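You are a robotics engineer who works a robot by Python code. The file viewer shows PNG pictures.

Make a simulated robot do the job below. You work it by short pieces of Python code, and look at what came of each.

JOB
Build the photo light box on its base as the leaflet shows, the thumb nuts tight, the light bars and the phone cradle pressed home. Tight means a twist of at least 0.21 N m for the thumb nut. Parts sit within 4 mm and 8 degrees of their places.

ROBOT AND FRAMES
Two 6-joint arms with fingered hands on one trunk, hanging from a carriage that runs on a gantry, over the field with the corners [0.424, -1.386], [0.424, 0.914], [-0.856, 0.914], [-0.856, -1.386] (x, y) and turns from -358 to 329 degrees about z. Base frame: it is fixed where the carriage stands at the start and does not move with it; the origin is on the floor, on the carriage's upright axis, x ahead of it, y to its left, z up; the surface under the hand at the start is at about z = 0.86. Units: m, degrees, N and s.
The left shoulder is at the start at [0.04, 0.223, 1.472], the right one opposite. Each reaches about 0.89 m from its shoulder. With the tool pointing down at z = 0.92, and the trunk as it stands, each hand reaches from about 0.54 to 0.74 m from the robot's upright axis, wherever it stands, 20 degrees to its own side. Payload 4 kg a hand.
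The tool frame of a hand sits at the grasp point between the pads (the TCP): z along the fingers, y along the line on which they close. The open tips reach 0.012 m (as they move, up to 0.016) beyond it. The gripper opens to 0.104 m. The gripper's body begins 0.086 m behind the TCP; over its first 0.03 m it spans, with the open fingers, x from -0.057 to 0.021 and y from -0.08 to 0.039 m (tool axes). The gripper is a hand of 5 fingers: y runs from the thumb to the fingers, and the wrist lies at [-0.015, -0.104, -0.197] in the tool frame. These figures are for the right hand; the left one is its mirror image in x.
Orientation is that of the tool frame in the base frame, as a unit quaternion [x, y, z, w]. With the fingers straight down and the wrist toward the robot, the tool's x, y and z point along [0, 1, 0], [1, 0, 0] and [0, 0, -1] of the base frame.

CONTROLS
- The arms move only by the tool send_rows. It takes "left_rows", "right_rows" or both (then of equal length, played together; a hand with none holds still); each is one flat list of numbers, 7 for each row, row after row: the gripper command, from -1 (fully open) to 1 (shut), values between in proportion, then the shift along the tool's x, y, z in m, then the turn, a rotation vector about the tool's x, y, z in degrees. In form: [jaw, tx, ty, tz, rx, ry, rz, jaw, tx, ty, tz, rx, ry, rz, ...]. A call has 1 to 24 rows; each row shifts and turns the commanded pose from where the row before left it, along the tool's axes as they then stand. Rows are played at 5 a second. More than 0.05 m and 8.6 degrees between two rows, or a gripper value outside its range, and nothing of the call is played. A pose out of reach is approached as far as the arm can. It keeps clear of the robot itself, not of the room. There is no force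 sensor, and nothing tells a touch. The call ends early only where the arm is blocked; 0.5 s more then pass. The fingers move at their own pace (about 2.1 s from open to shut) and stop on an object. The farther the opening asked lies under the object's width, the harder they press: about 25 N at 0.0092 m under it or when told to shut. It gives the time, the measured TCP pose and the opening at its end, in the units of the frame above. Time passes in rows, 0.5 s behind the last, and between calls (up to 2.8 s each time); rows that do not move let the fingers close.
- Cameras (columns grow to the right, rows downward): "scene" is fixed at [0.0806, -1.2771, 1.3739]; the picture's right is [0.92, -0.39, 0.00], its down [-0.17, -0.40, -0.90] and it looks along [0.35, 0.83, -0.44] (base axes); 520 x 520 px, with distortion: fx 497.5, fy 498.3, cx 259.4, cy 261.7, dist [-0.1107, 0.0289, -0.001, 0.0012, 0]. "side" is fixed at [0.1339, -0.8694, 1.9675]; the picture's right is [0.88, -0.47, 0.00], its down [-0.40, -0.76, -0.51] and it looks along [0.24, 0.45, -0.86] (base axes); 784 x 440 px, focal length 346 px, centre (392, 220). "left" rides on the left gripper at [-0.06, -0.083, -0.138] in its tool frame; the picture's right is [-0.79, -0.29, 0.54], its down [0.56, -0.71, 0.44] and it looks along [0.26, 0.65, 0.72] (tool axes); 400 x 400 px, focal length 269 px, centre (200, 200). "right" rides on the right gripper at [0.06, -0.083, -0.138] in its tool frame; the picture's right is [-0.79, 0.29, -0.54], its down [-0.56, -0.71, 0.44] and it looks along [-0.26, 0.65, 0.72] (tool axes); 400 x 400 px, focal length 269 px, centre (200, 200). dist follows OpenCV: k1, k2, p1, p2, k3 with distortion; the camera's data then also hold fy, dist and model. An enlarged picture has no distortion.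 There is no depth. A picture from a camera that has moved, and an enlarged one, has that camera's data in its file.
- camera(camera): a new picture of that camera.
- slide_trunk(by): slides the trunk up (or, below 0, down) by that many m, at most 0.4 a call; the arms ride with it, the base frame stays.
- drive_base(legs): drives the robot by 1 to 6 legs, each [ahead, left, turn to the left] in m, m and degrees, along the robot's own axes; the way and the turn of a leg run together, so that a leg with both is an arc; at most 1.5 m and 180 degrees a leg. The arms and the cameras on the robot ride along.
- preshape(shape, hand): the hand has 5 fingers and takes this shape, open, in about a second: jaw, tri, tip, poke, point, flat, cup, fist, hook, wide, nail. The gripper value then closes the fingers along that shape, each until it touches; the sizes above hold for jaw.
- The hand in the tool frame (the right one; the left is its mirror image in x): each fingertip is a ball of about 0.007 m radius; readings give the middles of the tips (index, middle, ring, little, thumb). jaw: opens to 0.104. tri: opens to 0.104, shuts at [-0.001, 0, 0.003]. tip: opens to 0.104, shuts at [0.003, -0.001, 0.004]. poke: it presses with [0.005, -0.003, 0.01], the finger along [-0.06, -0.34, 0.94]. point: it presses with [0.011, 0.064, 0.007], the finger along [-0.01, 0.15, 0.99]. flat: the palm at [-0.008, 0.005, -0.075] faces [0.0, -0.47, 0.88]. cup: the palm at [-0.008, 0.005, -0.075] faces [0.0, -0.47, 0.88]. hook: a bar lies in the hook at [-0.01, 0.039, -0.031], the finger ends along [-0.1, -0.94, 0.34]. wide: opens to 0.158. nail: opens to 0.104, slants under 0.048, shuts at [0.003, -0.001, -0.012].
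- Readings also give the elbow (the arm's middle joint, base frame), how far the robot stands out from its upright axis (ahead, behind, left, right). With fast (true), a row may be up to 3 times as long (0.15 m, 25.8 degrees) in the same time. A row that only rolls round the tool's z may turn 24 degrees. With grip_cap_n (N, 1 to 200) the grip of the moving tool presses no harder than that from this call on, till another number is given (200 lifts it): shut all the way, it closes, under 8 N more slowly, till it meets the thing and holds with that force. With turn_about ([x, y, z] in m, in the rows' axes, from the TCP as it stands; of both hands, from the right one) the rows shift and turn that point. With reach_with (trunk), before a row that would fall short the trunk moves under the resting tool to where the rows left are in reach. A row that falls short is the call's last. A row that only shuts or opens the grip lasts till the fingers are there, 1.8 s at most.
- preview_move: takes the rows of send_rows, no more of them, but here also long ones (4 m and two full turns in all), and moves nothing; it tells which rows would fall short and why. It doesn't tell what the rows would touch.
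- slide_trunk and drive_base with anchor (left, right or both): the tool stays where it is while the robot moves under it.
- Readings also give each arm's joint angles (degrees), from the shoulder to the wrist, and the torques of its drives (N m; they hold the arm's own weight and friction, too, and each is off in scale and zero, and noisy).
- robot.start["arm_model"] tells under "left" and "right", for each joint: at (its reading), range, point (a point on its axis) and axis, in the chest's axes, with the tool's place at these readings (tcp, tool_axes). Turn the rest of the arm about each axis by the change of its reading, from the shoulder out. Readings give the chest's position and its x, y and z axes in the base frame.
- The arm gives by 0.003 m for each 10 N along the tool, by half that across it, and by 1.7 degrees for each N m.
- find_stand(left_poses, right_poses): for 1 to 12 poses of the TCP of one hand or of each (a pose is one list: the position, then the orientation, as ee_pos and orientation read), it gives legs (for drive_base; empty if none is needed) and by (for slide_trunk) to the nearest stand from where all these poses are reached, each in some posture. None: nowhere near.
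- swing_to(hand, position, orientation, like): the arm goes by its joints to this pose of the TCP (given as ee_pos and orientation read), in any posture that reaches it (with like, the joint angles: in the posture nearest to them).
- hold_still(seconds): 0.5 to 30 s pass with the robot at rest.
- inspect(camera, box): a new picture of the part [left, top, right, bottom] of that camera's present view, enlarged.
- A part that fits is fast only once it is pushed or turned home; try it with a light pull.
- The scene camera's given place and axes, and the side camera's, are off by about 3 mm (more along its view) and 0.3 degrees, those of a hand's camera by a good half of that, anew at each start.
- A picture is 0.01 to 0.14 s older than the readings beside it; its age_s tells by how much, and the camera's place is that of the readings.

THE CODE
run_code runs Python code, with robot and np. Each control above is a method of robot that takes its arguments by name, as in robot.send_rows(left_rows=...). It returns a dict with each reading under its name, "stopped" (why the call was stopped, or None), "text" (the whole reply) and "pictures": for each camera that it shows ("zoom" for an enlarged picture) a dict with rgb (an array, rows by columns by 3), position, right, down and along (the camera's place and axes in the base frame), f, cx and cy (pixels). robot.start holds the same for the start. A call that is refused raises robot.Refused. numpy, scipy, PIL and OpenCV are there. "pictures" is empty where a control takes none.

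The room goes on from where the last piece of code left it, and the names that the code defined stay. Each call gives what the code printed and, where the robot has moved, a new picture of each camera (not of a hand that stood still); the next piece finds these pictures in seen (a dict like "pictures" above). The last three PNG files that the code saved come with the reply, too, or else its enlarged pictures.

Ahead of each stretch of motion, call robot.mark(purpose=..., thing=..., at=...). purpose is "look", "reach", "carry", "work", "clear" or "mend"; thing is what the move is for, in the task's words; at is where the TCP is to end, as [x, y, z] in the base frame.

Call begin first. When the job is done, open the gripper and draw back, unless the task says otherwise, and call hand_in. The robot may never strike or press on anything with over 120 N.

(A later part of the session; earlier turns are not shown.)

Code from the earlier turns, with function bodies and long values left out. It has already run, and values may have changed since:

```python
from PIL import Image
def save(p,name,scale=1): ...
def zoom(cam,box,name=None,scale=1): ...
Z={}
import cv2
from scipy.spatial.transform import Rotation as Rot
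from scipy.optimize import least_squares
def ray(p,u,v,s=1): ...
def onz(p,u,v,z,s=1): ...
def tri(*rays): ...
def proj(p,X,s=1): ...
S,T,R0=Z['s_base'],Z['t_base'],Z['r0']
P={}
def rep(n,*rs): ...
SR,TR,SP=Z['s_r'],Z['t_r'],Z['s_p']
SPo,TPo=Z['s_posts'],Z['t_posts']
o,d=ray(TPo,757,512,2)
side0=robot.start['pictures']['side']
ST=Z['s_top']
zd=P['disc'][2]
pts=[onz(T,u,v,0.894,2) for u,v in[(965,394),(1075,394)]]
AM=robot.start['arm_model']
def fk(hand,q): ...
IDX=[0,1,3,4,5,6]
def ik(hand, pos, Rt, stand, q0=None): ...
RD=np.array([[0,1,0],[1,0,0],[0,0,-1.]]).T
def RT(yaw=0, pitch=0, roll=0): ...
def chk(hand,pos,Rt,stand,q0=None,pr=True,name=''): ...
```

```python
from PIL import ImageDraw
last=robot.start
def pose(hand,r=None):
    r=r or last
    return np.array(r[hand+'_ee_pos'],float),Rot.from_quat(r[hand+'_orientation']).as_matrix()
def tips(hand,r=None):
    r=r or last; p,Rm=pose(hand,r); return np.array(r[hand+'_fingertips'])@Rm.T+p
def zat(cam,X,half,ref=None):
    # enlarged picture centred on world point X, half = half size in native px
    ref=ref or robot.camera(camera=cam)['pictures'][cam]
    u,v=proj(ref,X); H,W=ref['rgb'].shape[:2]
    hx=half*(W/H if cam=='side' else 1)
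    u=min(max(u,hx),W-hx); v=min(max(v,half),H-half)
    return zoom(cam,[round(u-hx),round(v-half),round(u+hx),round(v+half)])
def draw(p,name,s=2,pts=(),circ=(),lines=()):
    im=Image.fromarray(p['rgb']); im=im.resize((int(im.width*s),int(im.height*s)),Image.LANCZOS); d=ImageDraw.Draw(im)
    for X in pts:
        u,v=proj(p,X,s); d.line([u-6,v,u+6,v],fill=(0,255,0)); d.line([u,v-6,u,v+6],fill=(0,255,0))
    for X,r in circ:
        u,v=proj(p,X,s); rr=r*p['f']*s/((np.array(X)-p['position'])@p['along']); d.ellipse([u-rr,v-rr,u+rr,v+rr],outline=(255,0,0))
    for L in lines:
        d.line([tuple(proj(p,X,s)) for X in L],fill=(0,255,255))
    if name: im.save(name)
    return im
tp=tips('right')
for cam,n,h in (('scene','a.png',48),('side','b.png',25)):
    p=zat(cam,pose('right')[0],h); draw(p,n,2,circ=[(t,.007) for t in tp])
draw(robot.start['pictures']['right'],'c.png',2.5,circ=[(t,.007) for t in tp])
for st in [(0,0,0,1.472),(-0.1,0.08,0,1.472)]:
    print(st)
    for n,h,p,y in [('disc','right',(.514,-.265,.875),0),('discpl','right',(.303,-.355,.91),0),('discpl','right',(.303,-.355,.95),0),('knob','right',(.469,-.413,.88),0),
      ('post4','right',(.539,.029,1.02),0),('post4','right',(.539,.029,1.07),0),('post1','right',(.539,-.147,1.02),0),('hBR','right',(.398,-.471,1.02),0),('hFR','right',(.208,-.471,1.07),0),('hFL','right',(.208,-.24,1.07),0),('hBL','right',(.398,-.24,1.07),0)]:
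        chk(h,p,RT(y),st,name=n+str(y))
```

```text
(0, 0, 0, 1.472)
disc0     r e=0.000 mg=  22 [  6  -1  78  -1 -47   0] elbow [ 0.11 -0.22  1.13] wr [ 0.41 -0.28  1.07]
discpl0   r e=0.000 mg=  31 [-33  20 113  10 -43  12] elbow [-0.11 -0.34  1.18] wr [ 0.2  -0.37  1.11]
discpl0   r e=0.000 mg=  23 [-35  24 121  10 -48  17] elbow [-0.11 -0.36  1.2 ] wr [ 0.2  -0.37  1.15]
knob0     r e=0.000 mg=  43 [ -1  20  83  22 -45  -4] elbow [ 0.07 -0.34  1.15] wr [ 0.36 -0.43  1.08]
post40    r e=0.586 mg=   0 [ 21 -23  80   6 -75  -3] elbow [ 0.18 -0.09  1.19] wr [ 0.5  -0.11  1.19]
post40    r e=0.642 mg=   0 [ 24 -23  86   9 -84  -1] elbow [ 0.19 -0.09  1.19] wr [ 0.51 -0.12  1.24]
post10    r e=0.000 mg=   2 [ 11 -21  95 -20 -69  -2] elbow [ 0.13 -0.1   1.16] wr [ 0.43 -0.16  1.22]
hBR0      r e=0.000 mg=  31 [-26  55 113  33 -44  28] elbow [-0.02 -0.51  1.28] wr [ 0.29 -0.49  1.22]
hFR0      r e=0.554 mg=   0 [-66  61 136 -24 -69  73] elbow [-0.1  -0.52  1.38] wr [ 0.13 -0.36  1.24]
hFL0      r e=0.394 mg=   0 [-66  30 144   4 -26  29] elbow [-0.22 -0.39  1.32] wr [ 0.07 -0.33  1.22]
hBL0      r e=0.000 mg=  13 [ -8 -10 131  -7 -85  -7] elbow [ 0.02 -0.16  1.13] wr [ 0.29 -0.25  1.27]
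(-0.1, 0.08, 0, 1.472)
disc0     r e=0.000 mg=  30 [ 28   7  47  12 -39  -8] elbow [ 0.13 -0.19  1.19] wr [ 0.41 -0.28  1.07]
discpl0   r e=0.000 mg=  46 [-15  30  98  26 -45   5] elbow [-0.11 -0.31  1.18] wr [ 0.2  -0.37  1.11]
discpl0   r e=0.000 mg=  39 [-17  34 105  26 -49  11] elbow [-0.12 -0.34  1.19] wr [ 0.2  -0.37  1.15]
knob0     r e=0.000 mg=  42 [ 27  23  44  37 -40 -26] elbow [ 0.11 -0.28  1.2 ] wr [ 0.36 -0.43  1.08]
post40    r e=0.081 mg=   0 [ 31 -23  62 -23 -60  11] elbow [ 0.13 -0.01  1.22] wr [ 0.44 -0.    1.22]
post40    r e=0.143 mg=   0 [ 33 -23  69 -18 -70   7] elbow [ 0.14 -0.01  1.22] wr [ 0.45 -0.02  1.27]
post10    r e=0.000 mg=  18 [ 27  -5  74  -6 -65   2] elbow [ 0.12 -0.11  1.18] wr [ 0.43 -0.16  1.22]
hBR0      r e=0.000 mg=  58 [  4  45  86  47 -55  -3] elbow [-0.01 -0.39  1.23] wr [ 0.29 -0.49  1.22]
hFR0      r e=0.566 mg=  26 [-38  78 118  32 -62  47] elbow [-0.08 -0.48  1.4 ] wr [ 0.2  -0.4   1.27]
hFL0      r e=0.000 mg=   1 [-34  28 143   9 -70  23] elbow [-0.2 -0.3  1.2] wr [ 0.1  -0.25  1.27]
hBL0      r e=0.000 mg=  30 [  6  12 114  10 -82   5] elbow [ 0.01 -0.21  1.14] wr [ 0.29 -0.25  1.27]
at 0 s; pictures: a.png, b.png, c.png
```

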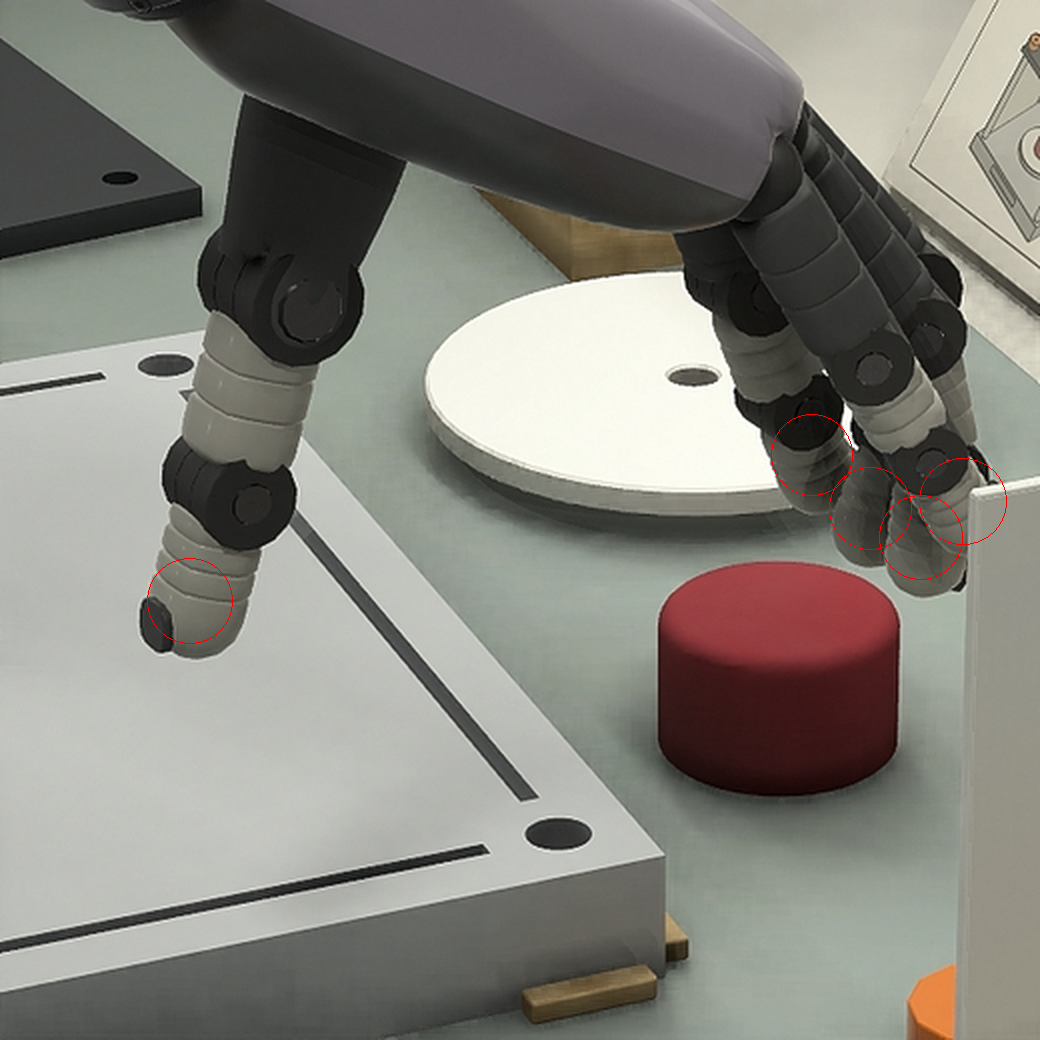

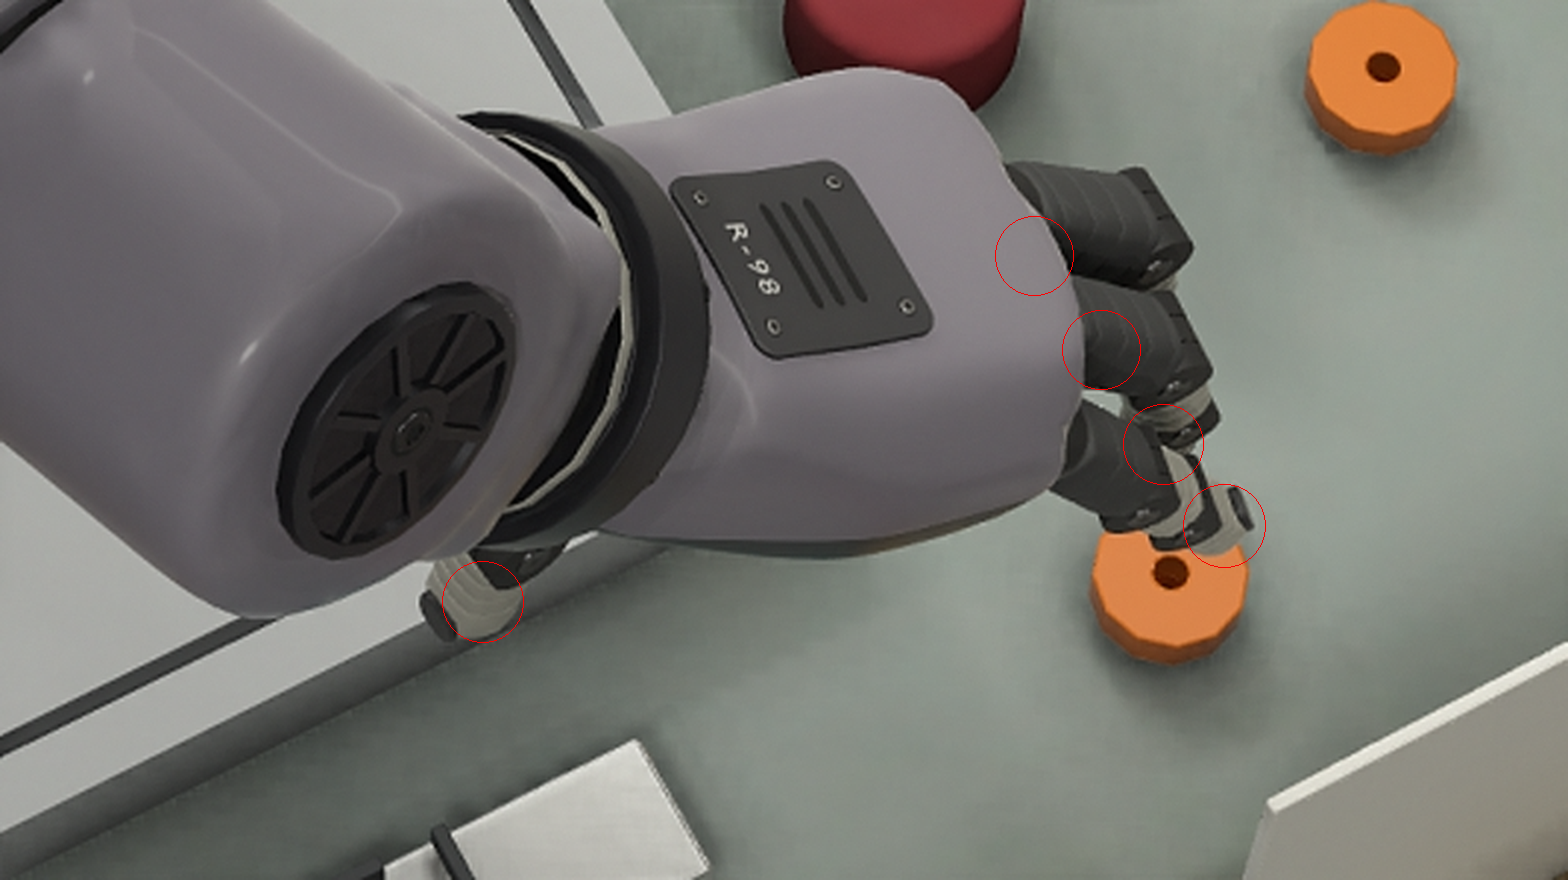

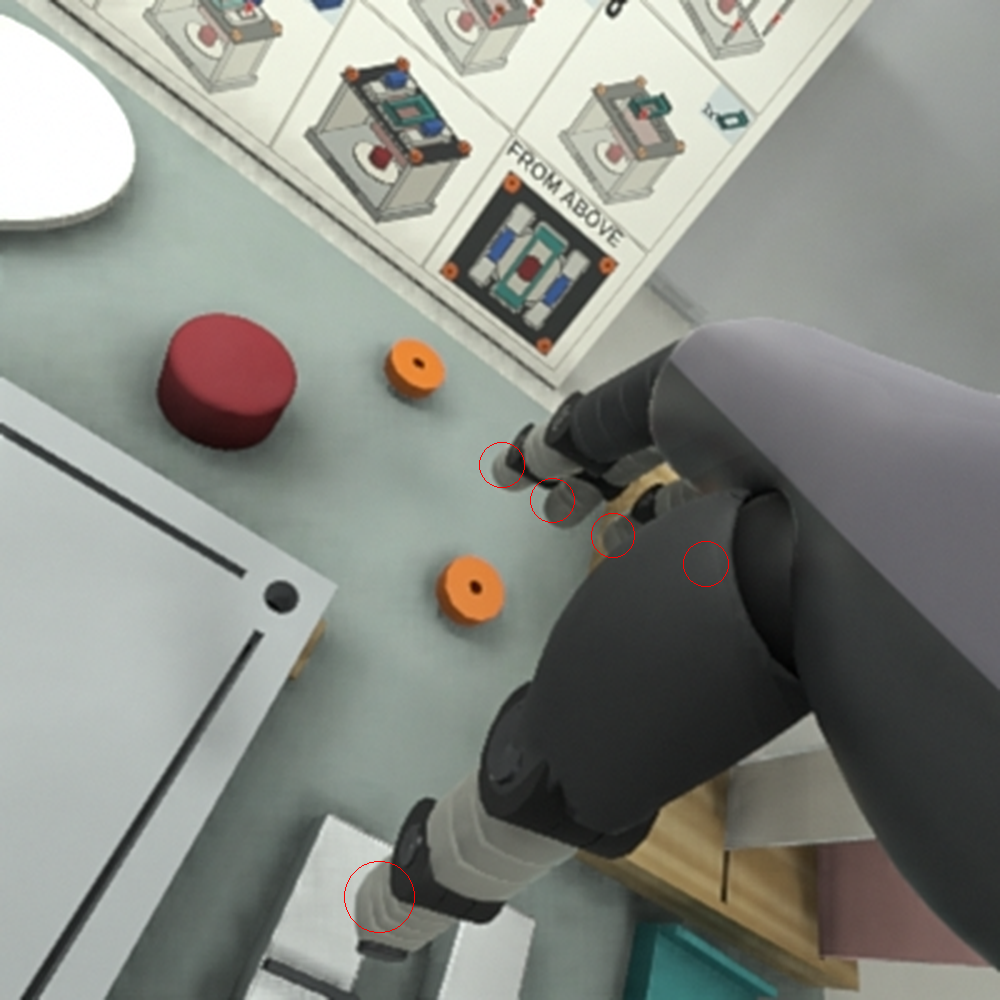

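```python
from scipy.spatial.transform import Slerp
CMD={h:pose(h,robot.start) for h in('left','right')}
JAW={'left':-1.,'right':-1.}
LOG=[]
def stand(r=None):
    r=r or last; c=r['chest position']; a=np.array(r['chest axes'])
    return (c[0],c[1],np.degrees(np.arctan2(a[0][1],a[0][0])),c[2])
def status(hand):
    p,Rm=pose(hand); cp,cR=CMD[hand]
    print(hand,'pos',p,'err mm',np.round((p-cp)*1e3,1),'rot err',np.round(np.degrees(Rot.from_matrix(Rm@cR.T).as_rotvec()),2),'open',last[hand+'_opening'],'| stop',last['stopped'],'t',last['clock'])
    print('  q',last[hand+'_joint angles'],'tq',last[hand+'_joint torques'],'chest',last['chest position'])
def upd(r):
    global last
    last=r; LOG.append({k:v for k,v in r.items() if k!='pictures'}); return r
def resync(hand=None):
    for h in ([hand] if hand else ('left','right')): CMD[h]=pose(h)
def plan(hand,wps,v=0.04,w=8.0,blend=0.03,vend=None,start=None,j0=None):
    """wps: (pos,R or None,jaw or None[,v]); returns list of (pos,R,jaw) per row; corners rounded"""
    p0,R0=start or CMD[hand]; Ps=[np.array(p0,float)];Rs=[R0];Js=[JAW[hand] if j0 is None else j0];Vs=[]
    for wp in wps:
        Ps.append(np.array(wp[0],float)); Rs.append(Rs[-1] if len(wp)<2 or wp[1] is None else wp[1]); Js.append(Js[-1] if len(wp)<3 or wp[2] is None else wp[2]); Vs.append(wp[3] if len(wp)>3 else v)
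    n=len(Ps)-1; sl=Slerp(np.arange(n+1),Rot.from_matrix(np.array(Rs))); Ps=np.array(Ps)
    L=np.linalg.norm(np.diff(Ps,axis=0),axis=1)
    s=np.linspace(0,n,200*n+1); X=np.array([np.interp(s,np.arange(n+1),Ps[:,k]) for k in range(3)]).T
    for i in range(1,n):
        b=min(blend,0.45*L[i-1],0.45*L[i])
        if b<1e-4: continue
        a0=i-b/L[i-1]; a1=i+b/L[i]; A=Ps[i]+(Ps[i-1]-Ps[i])*b/L[i-1]; B=Ps[i]+(Ps[i+1]-Ps[i])*b/L[i]
        m=(s>a0)&(s<a1); t=np.where(s[m]<i,.5*(s[m]-a0)/(i-a0),.5+.5*(s[m]-i)/(a1-i))[:,None]
        X[m]=(1-t)**2*A+2*t*(1-t)*Ps[i]+t*t*B
    RR=sl(s); ang=np.degrees((RR[1:]*RR[:-1].inv()).magnitude()); d=np.linalg.norm(np.diff(X,axis=0),axis=1)
    vv=np.array(Vs)[np.minimum(s[:-1].astype(int),n-1)]
    c=np.r_[0,np.cumsum(np.maximum(np.maximum(d/vv,ang/w),1e-7))]; Tt=c[-1]
    N=max(1,int(np.ceil(Tt+(1.0 if Tt>1.5 else 0))))
    st=np.ones(N)
    if N>=3: st[0]=.5; st[-1]=.5
    cs=np.cumsum(st)/st.sum()*Tt; ss=np.clip(np.interp(cs,c,s),0,n); ss[-1]=n
    return [(np.array([np.interp(x,s,X[:,k]) for k in range(3)]),sl([x]).as_matrix()[0],float(np.interp(x,np.arange(n+1),Js))) for x in ss]
def torows(hand,seq):
    p,Rm=CMD[hand]; rows=[]
    for q,Rq,j in seq:
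        rows+= [float(np.clip(j,-1,1))]+list(map(float,Rm.T@(q-p)))+list(map(float,np.degrees(Rot.from_matrix(Rm.T@Rq).as_rotvec()))); p,Rm=q,Rq
    return rows
def verify(hand,seq,st=None,q0=None,pr=True):
    q=np.array(last[hand+'_joint angles']) if q0 is None else q0; worst=999;we=0;zmax=0;m5=999;jump=0
    for p,Rm,j in seq:
        q1,e,mg=chk(hand,p,Rm,st or stand(),q,pr=False); jump=max(jump,np.abs(q1-q).max()); q=q1; worst=min(worst,mg);we=max(we,e); m5=min(m5,abs(q[5]))
    if pr: print('verify',hand,'rows',len(seq),'margin',round(worst,1),'err',round(we,3),'min|q6|',round(m5),'max step',round(jump),'end q',np.round(q))
    return we<0.02,q
def play(seqs,quiet=False,**kw):
    n=max(len(s) for s in seqs.values())
    seqs={h:s+[s[-1]]*(n-len(s)) for h,s in seqs.items()}
    for i in range(0,n,24):
        a={h+'_rows':torows(h,s[i:i+24]) for h,s in seqs.items()}
        r=upd(robot.send_rows(**a,**kw))
        for h,s in seqs.items(): CMD[h]=(s[i:i+24][-1][0],s[i:i+24][-1][1]); JAW[h]=s[i:i+24][-1][2]
        if r['stopped']:
            print('STOPPED',r['stopped'],r['text'][:600]); break
    if not quiet:
        for h in seqs: status(h)
    return r
def go(hand,wps,v=0.04,w=8.0,blend=0.03,quiet=False,force=False,**kw):
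    seq=plan(hand,wps,v,w,blend); ok,_=verify(hand,seq,pr=not quiet)
    if not ok and not force: raise RuntimeError('unreachable')
    return play({hand:seq},quiet,**kw)
def grip(hand,j,n=1,**kw):
    p,Rm=CMD[hand]; return play({hand:[(p,Rm,j)]*n},**kw)
def jv(op,mx=0.104): return 1-2*op/mx
def shape(hand,s):
    upd(robot.preshape(shape=s,hand=hand)); JAW[hand]=-1.; print(last[hand+'_opening'],last[hand+'_fingertips'])
def mark(pu,th,at): robot.mark(purpose=pu,thing=th,at=[float(x) for x in at])
CMD['right']=(CMD['right'][0],RT())
mark('reach','turntable disc',[0.514,-0.265,0.876])
shape('right','wide')
r=go('right',[((0.514,-0.265,0.935),RT(),jv(0.142,0.158))])
print(r['text'])
```

```text
0.1556 [[0.0141, 0.0829, -0.0164], [-0.0098, 0.0833, -0.0122], [-0.0337, 0.082, -0.0169], [-0.059, 0.0731, -0.0347], [-0.0002, -0.084, -0.0138]]
verify right rows 9 margin 22.2 err 0.0 min|q6| 37 max step 9 end q [  5.  -1.   0.  91.  -1. -59.  -0.]
right pos [ 0.5145 -0.2652  0.937 ] err mm [ 0.5 -0.2  2. ] rot err [0. 0. 0.] open 0.1423 | stop None t 3.2
  q [4.9, -0.8, 0.0, 91.1, -0.8, -59.0, -0.1] tq [10.86, 1.27, 0.3, 8.25, -0.76, 0.85, 0.03] chest [-0.0004, 0.0005, 1.4719]
clock: 3.2
left_ee_pos: [0.5932, 0.4249, 1.0948]
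left_orientation: [0.707, 0.707, 0.0, -0.001]
left_opening: 0.1035
left_shape: jaw
left_fingertips: [[-0.0103, 0.0591, 0.0035], [0.01, 0.0599, 0.0035], [0.0306, 0.0586, 0.0001], [0.0559, 0.0548, -0.0184], [-0.0001, -0.0586, 0.002]]
left_joint angles: [23.5, 24.1, 0.0, 89.4, 24.1, -76.0, -0.3]
left_joint torques: [14.4, 6.41, -0.7, 9.32, -0.66, 0.59, 0.02]
left_elbow: [0.1919, 0.3633, 1.1953]
right_ee_pos: [0.5145, -0.2652, 0.937]
right_orientation: [0.707, 0.707, 0.0, 0.0]
right_opening: 0.1423
right_shape: wide
right_fingertips: [[0.0124, 0.0785, -0.0115], [-0.0109, 0.0791, -0.0092], [-0.0323, 0.0788, -0.0134], [-0.059, 0.0721, -0.032], [0.0001, -0.0775, -0.0097]]
right_joint angles: [4.9, -0.8, 0.0, 91.1, -0.8, -59.0, -0.1]
right_joint torques: [10.86, 1.27, 0.3, 8.25, -0.76, 0.85, 0.03]
right_elbow: [0.1012, -0.218, 1.1317]
right joints allow a turn about the tool's z of: [50.0, -130.0]
trunk travel left (down, up): [-0.725, 0.075]
robot x, y, heading: [0.0026, 0.0017, -0.3]
stands out: [0.668, 0.094, 0.487, 0.332]
chest position: [-0.0004, 0.0005, 1.4719]
chest axes: [[1.0, 0.0, 0.0], [0.0, 1.0, 0.0], [0.0, 0.0, 1.0]]
at 3 s; pictures: scene, right, side
```

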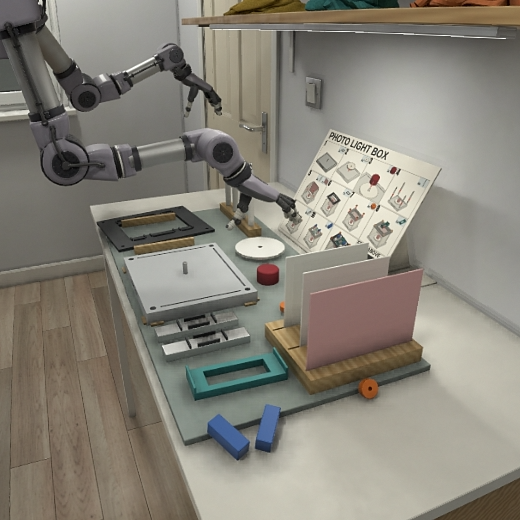

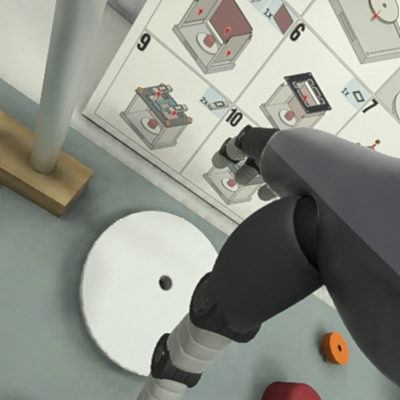

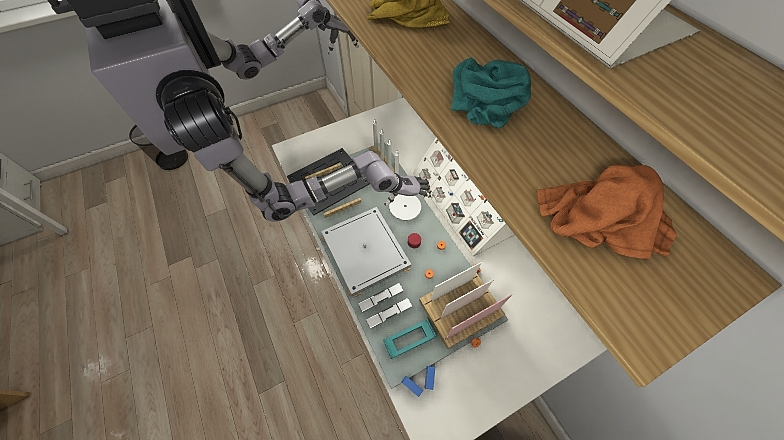

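```python
REF={c:robot.start['pictures'][c] for c in('scene','side')}
def ell(p,u,v,rad,dark=True,frac=0.5,ch=None,show=False):
    # subpixel ellipse of blob around native pixel (u,v); rad = search radius in px
    K=4; g=p['rgb'].astype(np.float32); g=g.mean(2) if ch is None else g[...,ch]
    x0,y0=int(max(u-rad,0)),int(max(v-rad,0)); c=g[y0:int(v+rad)+1,x0:int(u+rad)+1]
    c=cv2.GaussianBlur(cv2.resize(c,None,fx=K,fy=K,interpolation=cv2.INTER_CUBIC),(0,0),2)
    bg=np.median(np.r_[c[0],c[-1],c[:,0],c[:,-1]]); cu,cv_=int((u-x0)*K),int((v-y0)*K)
    w=max(2,int(rad*K/3)); cen=c[max(cv_-w,0):cv_+w,max(cu-w,0):cu+w]; fg=np.percentile(cen,8) if dark else np.percentile(cen,92)
    th=bg+(fg-bg)*frac; m=((c<th) if dark else (c>th)).astype(np.uint8)
    cs,_=cv2.findContours(m,cv2.RETR_EXTERNAL,cv2.CHAIN_APPROX_NONE)
    cs=[k for k in cs if len(k)>20]; k=max(cs,key=lambda k:cv2.pointPolygonTest(k,(cu,cv_),True))
    (ex,ey),(a,b),t=cv2.fitEllipse(k)
    return x0+(ex+.5)/K,y0+(ey+.5)/K,max(a,b)/K,min(a,b)/K
OBS=[]  # (name,cam,picture-meta,u,v,sigma_px,toolR)
def meta(p): return {k:v for k,v in p.items() if k!='rgb'}
def addobs(n,cam,p,u,v,s=1,sig=1.0):
    OBS.append((n,cam,meta(p),u/s,v/s,sig,pose(cam)[1] if cam in('left','right') else None))
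def holeobs(n,cam,X,r=0.007,p=None,frac=0.5,add=True):
    if p is None: p=zat(cam,X,{'scene':40,'side':33}.get(cam,33),REF.get(cam))
    u,v=proj(p,X); dep=(np.array(X)-p['position'])@p['along']
    e=ell(p,u,v,r*p['f']/dep*1.7+3,frac=frac)
    print(n,cam,np.round(e,1),'shift',np.round([e[0]-u,e[1]-v],1),'dia mm',round(e[2]*dep/p['f']*1e3,1))
    if add: addobs(n,cam,p,e[0],e[1],sig=0.6)
    return p,e
P['hBR']=np.array([0.3985,-0.4707,0.891])
for n in('hFL','hBL','hFR','hBR'):
    for cam in('scene','side'): holeobs(n,cam,P[n],frac=0.4)
for n in('f1','f2','f3','f4'):
    for cam in('scene','side'):
        try: holeobs(n,cam,P[n],r=0.0045)
        except Exception as ex: print(n,cam,ex)
Z['s_pin']=zat('scene',(0.303,-0.355,0.9),40,REF['scene']); save(Z['s_pin'],'a.png',2)
Z['t_pin']=zat('side',(0.40,-0.42,0.9),36,REF['side']); save(Z['t_pin'],'b.png',2)
Z['r1']=zoom('right',[0,60,360,400],'c.png',3)
```

```text
hFL scene [262.6 260.9  35.7  14.3] shift [ 2.2 -0.5] dia mm 12.6
hFL side [389.9 218.5  23.3  19.8] shift [-0.7  0.5] dia mm 12.4
hBL scene [263.2 258.5  33.4  13.3] shift [ 1.5 -0.8] dia mm 12.3
hBL side [390.5 223.2  22.   18.6] shift [-0.9  0.8] dia mm 12.2
hFR scene [268.2 259.6  42.9  21.1] shift [ 3.5 -0.1] dia mm 12.5
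hFR side [391.9 219.5  25.1  23.6] shift [-1.3  1.2] dia mm 12.2
hBR scene [263.9 260.1  39.1  18.5] shift [ 2.5 -0.1] dia mm 12.0
hBR side [390.2 223.5  24.   22.2] shift [-2.1  1.4] dia mm 12.2
f1 scene [263.9 263.8  20.8   6.7] shift [ 1.1 -0. ] dia mm 9.2
f1 side [391.3 220.   14.9  11.1] shift [0.  0.1] dia mm 8.9
f2 scene [260.3 260.   19.6   6.2] shift [-0.  -0.4] dia mm 9.1
f2 side [392.9 223.4  14.3   9.7] shift [0.1 0.7] dia mm 9.0
f3 scene [261.6 263.1  21.3   7.6] shift [ 0.8 -0. ] dia mm 8.8
f3 side [393.5 221.5  15.7   9.5] shift [-0.3 -0.4] dia mm 9.3
f4 scene [261.7 262.1  23.3   8.5] shift [ 0.9 -0.1] dia mm 9.1
f4 side [390.3 219.3  16.   11.4] shift [-0.9  0.2] dia mm 9.0
at 3 s; pictures: a.png, b.png, c.png
```

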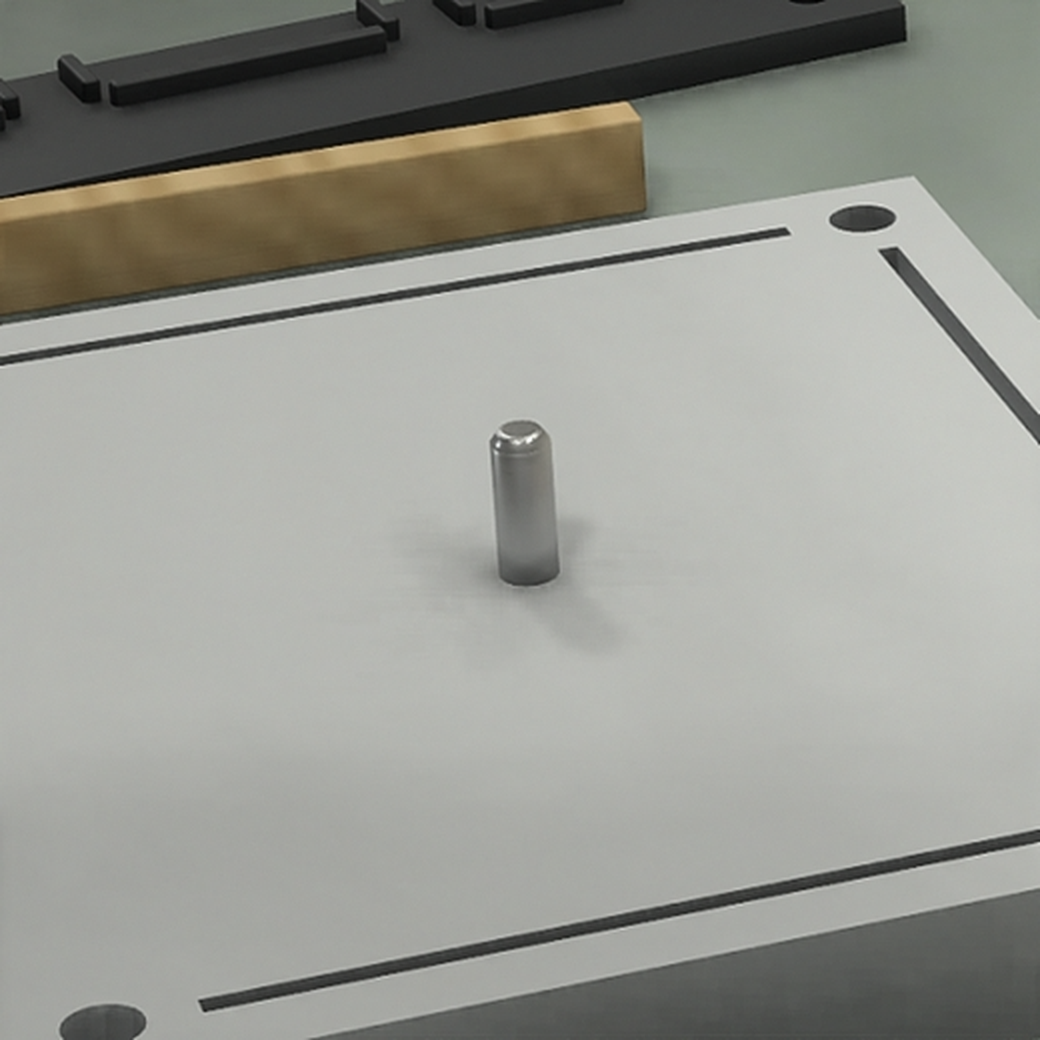

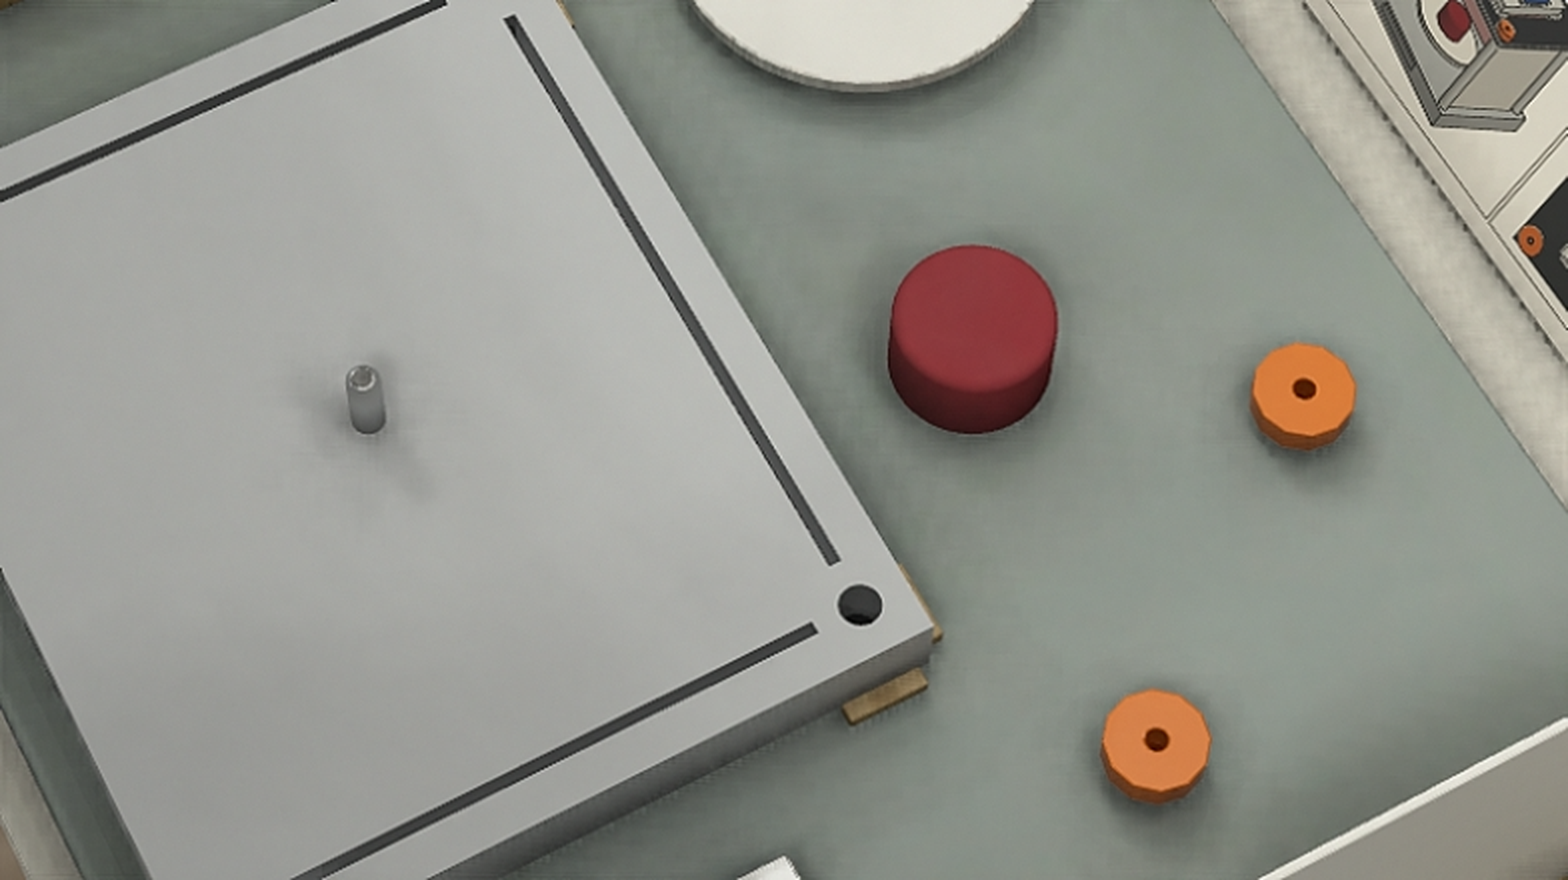

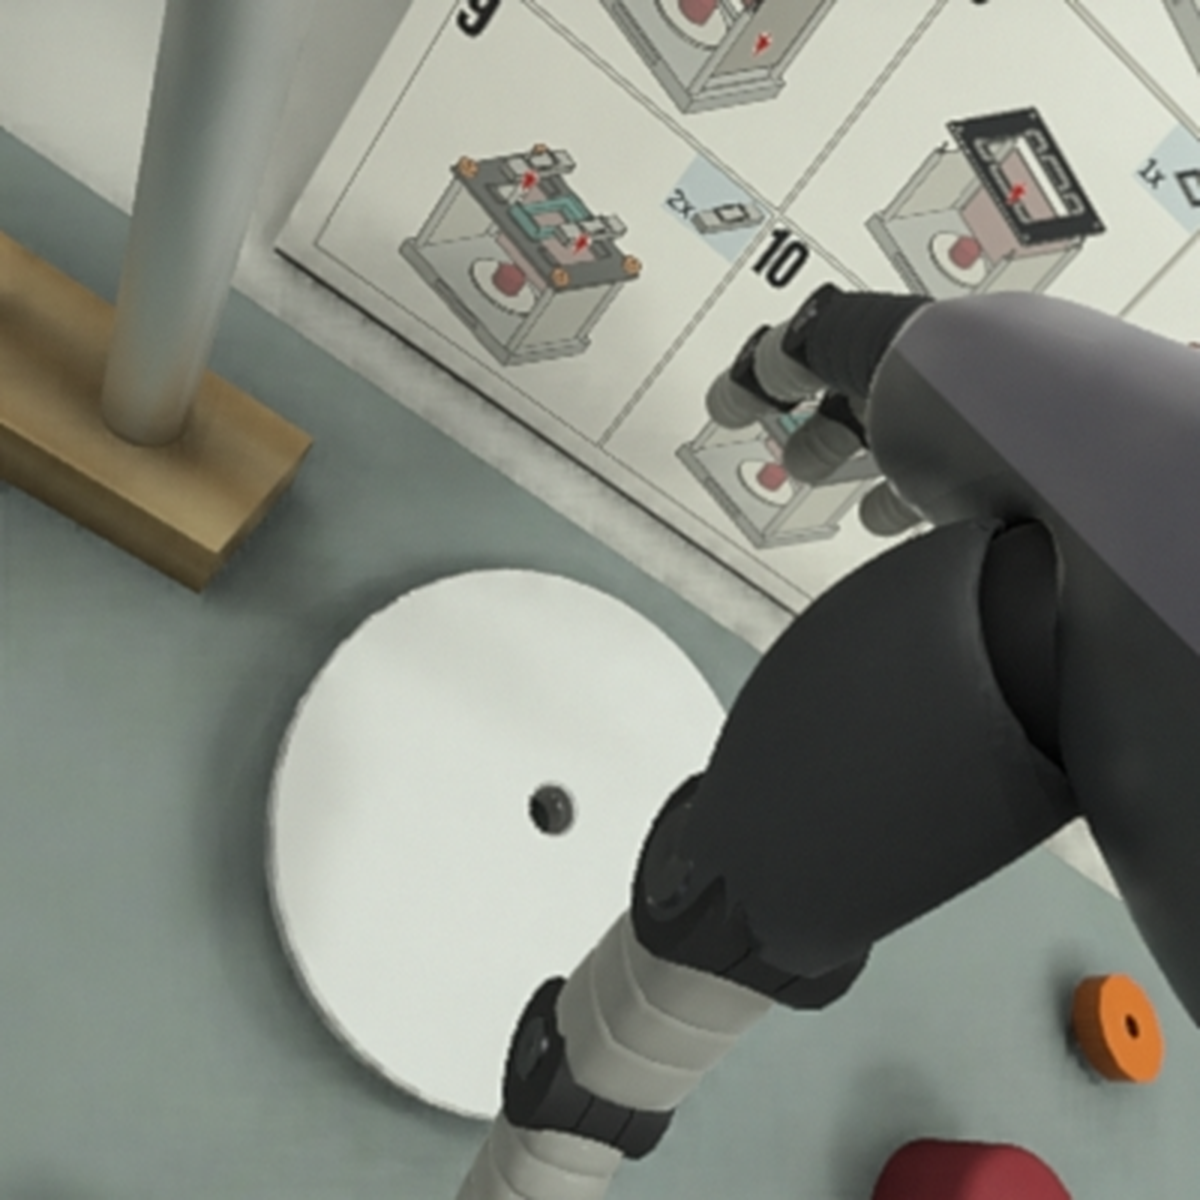

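```python
R1=Z['r1']; TPn,SPn=Z['t_pin'],Z['s_pin']
def A(n,cam,p,u,v,s,sig=0.8): addobs(n,cam,p,u,v,s,sig)
A('disc','scene',S,857,362.5,2); A('disc','side',T,946,127.5,2); A('disc','right',R1,551.5,809,3,.5)
A('nut1','side',TPn,1304,388,2);A('nut1','right',R0,419,363,2.5,.5);A('nut1','right',R1,1133,1026.5,3,.5)
A('nut2','side',TPn,1156.5,739.5,2);A('nut2','right',R0,475.5,587,2.5,.5)
A('pin','side',TPn,363.5,375,2);A('pin','scene',SPn,520,429,2)
A('hBR','right',R0,281,596.5,2.5,.5)
A('cBR','right',R0,337,585,2.5);A('cBR','side',TPn,934,627,2);A('cBR','scene',S,843,630,2)
A('prk1','right',R1,217,556,3);A('prk1','side',TPo,752,563,2)
A('prk2','right',R1,314,441,3);A('prk2','side',TPo,811,536,2)
A('sBR1','right',R0,241,577,2.5);A('sBR1','side',TPn,830,566,2)
A('b1d','right',R0,328,815,2.5);A('b1d','scene',SR,543,66,2);A('b1d','side',TR,747,85,2)
for n,a,b in [('b1a',(73,167),(480,219)),('b2b',(140,331),(559,380)),('b2c',(646,209),(831,233)),('cw1',(362,427),(701,455)),('cw2',(396,513),(733,529)),('cw3',(767,429),(927,436)),('cw4',(723,349),(892,365)),('mat1',(249,884),(696,773))]:
    A(n,'scene',SR,*a,2,1);A(n,'side',TR,*b,2,1)
for n,a,b in [('p1a',(175,156),(982,108)),('p2a',(273,246),(1056,230)),('p2b',(767,151),(1360,64)),('p3a',(315,363),(1093,378)),('p3b',(962,223),(1482,159)),('rk1',(55,533),(880,186)),('rk2',(319,859),(1072,507)),('rk3',(964,672),(1439,288))]:
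    A(n,'scene',SP,*a,2,1);A(n,'side',TR,*b,2,1)
for n,a,b in [('post4',(288,173),(598,68)),('post3',(383,231),(650,142)),('post2',(485,294),(703.5,219)),('post1',(595,363),(761,298))]:
    A(n,'scene',SPo,*a,2,1);A(n,'side',TPo,*b,2,1)
FLAT=[['hFL','hBL','hFR','hBR','cBR','sBR1'],['f3','f4'],['b1a','b1d','b2b','b2c'],['cw1','cw2','cw3','cw4'],['rk1','rk2','rk3'],['post1','post2','post3','post4'],['nut1','nut2'],['prk1','prk2']]
CAL={c:np.zeros(6) for c in('scene','side','right','left')}
def corr(p,cam,c=None,extra=None):
    c=CAL[cam] if c is None else c
    if extra is not None: c=c+extra
    M=np.array([p['right'],p['down'],p['along']]).T; M2=M@Rot.from_rotvec(c[3:]).as_matrix()
    q=dict(p); q['position']=np.array(p['position'])+M@c[:3]; q['right'],q['down'],q['along']=M2.T; return q
def BA(pr=True):
    names=sorted({o[0] for o in OBS}); names=[n for n in names if sum(o[0]==n for o in OBS)>=2]
    ob=[o for o in OBS if o[0] in names]
    keys=sorted({tuple(np.round(o[2]['position'],4)) for o in ob if o[1] in('left','right')})
    X0=np.array([tri(*[ray(corr(o[2],o[1]),o[3],o[4]) for o in ob if o[0]==n])[0] for n in names])
    cams=list(CAL); nk=len(keys)
    sg={'scene':[.003,.003,.005]+[np.radians(.3)]*3,'side':[.003,.003,.005]+[np.radians(.3)]*3,'right':[.0017,.0017,.003]+[np.radians(.17)]*3,'left':[.0017,.0017,.003]+[np.radians(.17)]*3}
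    ki=[keys.index(tuple(np.round(o[2]['position'],4))) if o[1] in('left','right') else -1 for o in ob]
    ni=[names.index(o[0]) for o in ob]; ci=[cams.index(o[1]) for o in ob]
    Ms=np.array([np.array([o[2]['right'],o[2]['down'],o[2]['along']]).T for o in ob]); Os=np.array([o[2]['position'] for o in ob])
    Ds=np.array([M.T@ray(o[2],o[3],o[4])[1] for M,o in zip(Ms,ob)]); xy=Ds[:,:2]/Ds[:,2:]; wt=np.array([o[2]['f']/o[5] for o in ob])[:,None]
    SG=np.array([sg[c] for c in cams])
    def res(x):
        C=x[:24].reshape(4,6); E=np.vstack([x[24:24+6*nk].reshape(nk,6),np.zeros(6)]); X=x[24+6*nk:].reshape(-1,3)
        c=C[ci]+E[ki]; d=np.einsum('nij,ni->nj',Ms,X[ni]-Os)-c[:,:3]; d=Rot.from_rotvec(c[:,3:]).inv().apply(d)
        r=[((d[:,:2]/d[:,2:]-xy)*wt).ravel(),(C/SG).ravel(),(E[:-1]/np.array([.0004]*3+[np.radians(.08)]*3)).ravel()]
        for F in FLAT:
            z=np.array([X[names.index(n),2] for n in F if n in names])
            if len(z)>1: r.append((z-z.mean())/.0003)
        return np.concatenate(r)
    x0=np.r_[np.concatenate([CAL[c] for c in cams]),np.zeros(6*nk),X0.ravel()]
    s=least_squares(res,x0,x_scale=0.001,loss='soft_l1',f_scale=2)
    for i,c in enumerate(cams): CAL[c]=s.x[6*i:6*i+6].copy()
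    cov=np.linalg.inv(s.jac.T@s.jac); sd=np.sqrt(np.diag(cov))[24+6*nk:].reshape(-1,3)
    X=s.x[24+6*nk:].reshape(-1,3); rr=np.linalg.norm(s.fun[:2*len(ob)].reshape(-1,2),axis=1)
    for n,x in zip(names,X): P[n]=x
    for c in cams: print(c,np.round(CAL[c][:3]*1e3,1),np.round(np.degrees(CAL[c][3:]),2))
    print('big res',[(o[0],o[1],round(float(e),1)) for o,e in zip(ob,rr) if e>2])
    for n,x,e in zip(names,X,sd):
        if pr is True or (pr and n in pr): print(n,x,np.round(e*1e3,1))
BA()
```

```text
scene [-1.4  0.7 -1.7] [ 0.2   0.08 -0.1 ]
side [ 1.  -0.5 -1.9] [-0.14  0.07 -0.15]
right [-0.2 -0.2  0.7] [ 0.01 -0.02 -0.09]
left [-0. -0.  0.] [ 0.  0. -0.]
big res []
b1a [ 0.1983 -0.5274  0.8877] [2.  1.9 2.3]
b1d [ 0.3461 -0.5283  0.8877] [1.9 1.8 2.3]
b2b [ 0.1978 -0.6145  0.8877] [1.9 1.9 2.3]
b2c [ 0.3465 -0.6139  0.8877] [1.9 1.9 2.3]
cBR [ 0.4116 -0.4922  0.8979] [2.  1.8 2.3]
cw1 [ 0.2415 -0.6756  0.8861] [1.9 1.9 2.3]
cw2 [ 0.2392 -0.7114  0.8861] [1.9 1.9 2.3]
cw3 [ 0.3384 -0.7175  0.8861] [1.9 1.9 2.3]
cw4 [ 0.3412 -0.6819  0.8861] [1.9 1.9 2.3]
disc [ 0.5112 -0.2722  0.8853] [2.1 1.8 2.3]
f1 [0.1818 0.0604 0.88  ] [2.5 3.  2.7]
f2 [0.4088 0.0902 0.8801] [2.6 3.1 2.7]
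f3 [ 0.4338 -0.0966  0.8798] [2.3 2.5 2.5]
f4 [ 0.2065 -0.1268  0.8798] [2.3 2.4 2.5]
hBL [ 0.3966 -0.2482  0.8979] [2.1 2.1 2.3]
hBR [ 0.3967 -0.4772  0.8979] [1.9 1.8 2.3]
hFL [ 0.2074 -0.2482  0.8979] [2.1 2.1 2.3]
hFR [ 0.2074 -0.4774  0.8979] [1.9 1.8 2.3]
mat1 [ 0.1782 -0.7903  0.8614] [1.9 2.1 2.5]
nut1 [ 0.5438 -0.4742  0.8881] [2.1 1.9 2.3]
nut2 [ 0.4511 -0.5462  0.8882] [2.  1.8 2.3]
p1a [ 0.4025 -0.6311  1.0334] [1.9 1.9 2.3]
p2a [ 0.4021 -0.6915  1.0333] [1.9 1.9 2.3]
p2b [ 0.561  -0.6917  1.0322] [2.2 2.  2.3]
p3a [ 0.3828 -0.7503  1.0323] [1.9 1.9 2.3]
p3b [ 0.581  -0.7512  1.0327] [2.2 2.  2.3]
pin [ 0.3024 -0.362   0.9236] [2.  1.9 2.3]
post1 [ 0.5357 -0.1561  1.061 ] [2.4 2.5 2.4]
post2 [ 0.5355 -0.0986  1.0611] [2.4 2.6 2.4]
post3 [ 0.5356 -0.0409  1.0611] [2.5 2.8 2.4]
post4 [0.5355 0.0168 1.061 ] [2.6 2.9 2.4]
prk1 [ 0.5182 -0.1825  0.893 ] [2.4 1.9 3.2]
prk2 [ 0.5543 -0.1822  0.8931] [2.7 1.9 3.2]
rk1 [ 0.3764 -0.6077  0.8997] [1.9 2.  2.4]
rk2 [ 0.3773 -0.7763  0.8997] [1.9 2.  2.4]
rk3 [ 0.5862 -0.7753  0.8997] [2.3 2.1 2.4]
sBR1 [ 0.3951 -0.4628  0.8979] [2.  1.8 2.3]
at 3 s; pictures: none, as the robot has not moved
```

```python
def cz(cam,X,half):
    ref=REF.get(cam) or robot.camera(camera=cam)['pictures'][cam]
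    p=zat(cam,X,half,corr(ref,cam)); q=corr(p,cam); q['raw']=meta(p); return q
r=go('right',[((0.5112,-0.272,0.905),RT(),jv(0.140,0.158)),((0.5112,-0.272,0.879),RT(),jv(0.134,0.158),0.02)],v=0.025)
print(last['right_fingertips']); tp=tips('right'); print(tp)
p=cz('scene',(0.511,-0.272,0.89),42); draw(p,'a.png',2,circ=[(t,.007) for t in tp]); Z['s2']=p
p=cz('right',(0.511,-0.272,0.885),130); draw(p,'b.png',2.5,pts=[P['disc']]); Z['r2']=p
```

```text
verify right rows 4 margin 22.6 err 0.0 min|q6| 48 max step 4 end q [  5.   0.   0.  80.   0. -48.  -0.]
right pos [ 0.5114 -0.2731  0.8792] err mm [ 0.2 -1.1  0.2] rot err [ 0.   -0.16  0.  ] open 0.136 | stop None t 4.5
  q [5.2, 0.3, 0.0, 80.2, 0.4, -48.5, -0.1] tq [10.56, 1.34, 0.09, 8.35, -0.95, 0.79, 0.03] chest [-0.0004, 0.0005, 1.4719]
[[0.0121, 0.0722, -0.0063], [-0.0098, 0.0731, -0.0058], [-0.0326, 0.0746, -0.0092], [-0.0572, 0.0682, -0.0285], [-0.0006, -0.0693, -0.0033]]
[[ 0.5836 -0.261   0.8857]
 [ 0.5845 -0.2829  0.8852]
 [ 0.586  -0.3057  0.8886]
 [ 0.5795 -0.3303  0.9079]
 [ 0.4421 -0.2737  0.8823]]
at 4 s; pictures: scene, right, side, a.png, b.png
```

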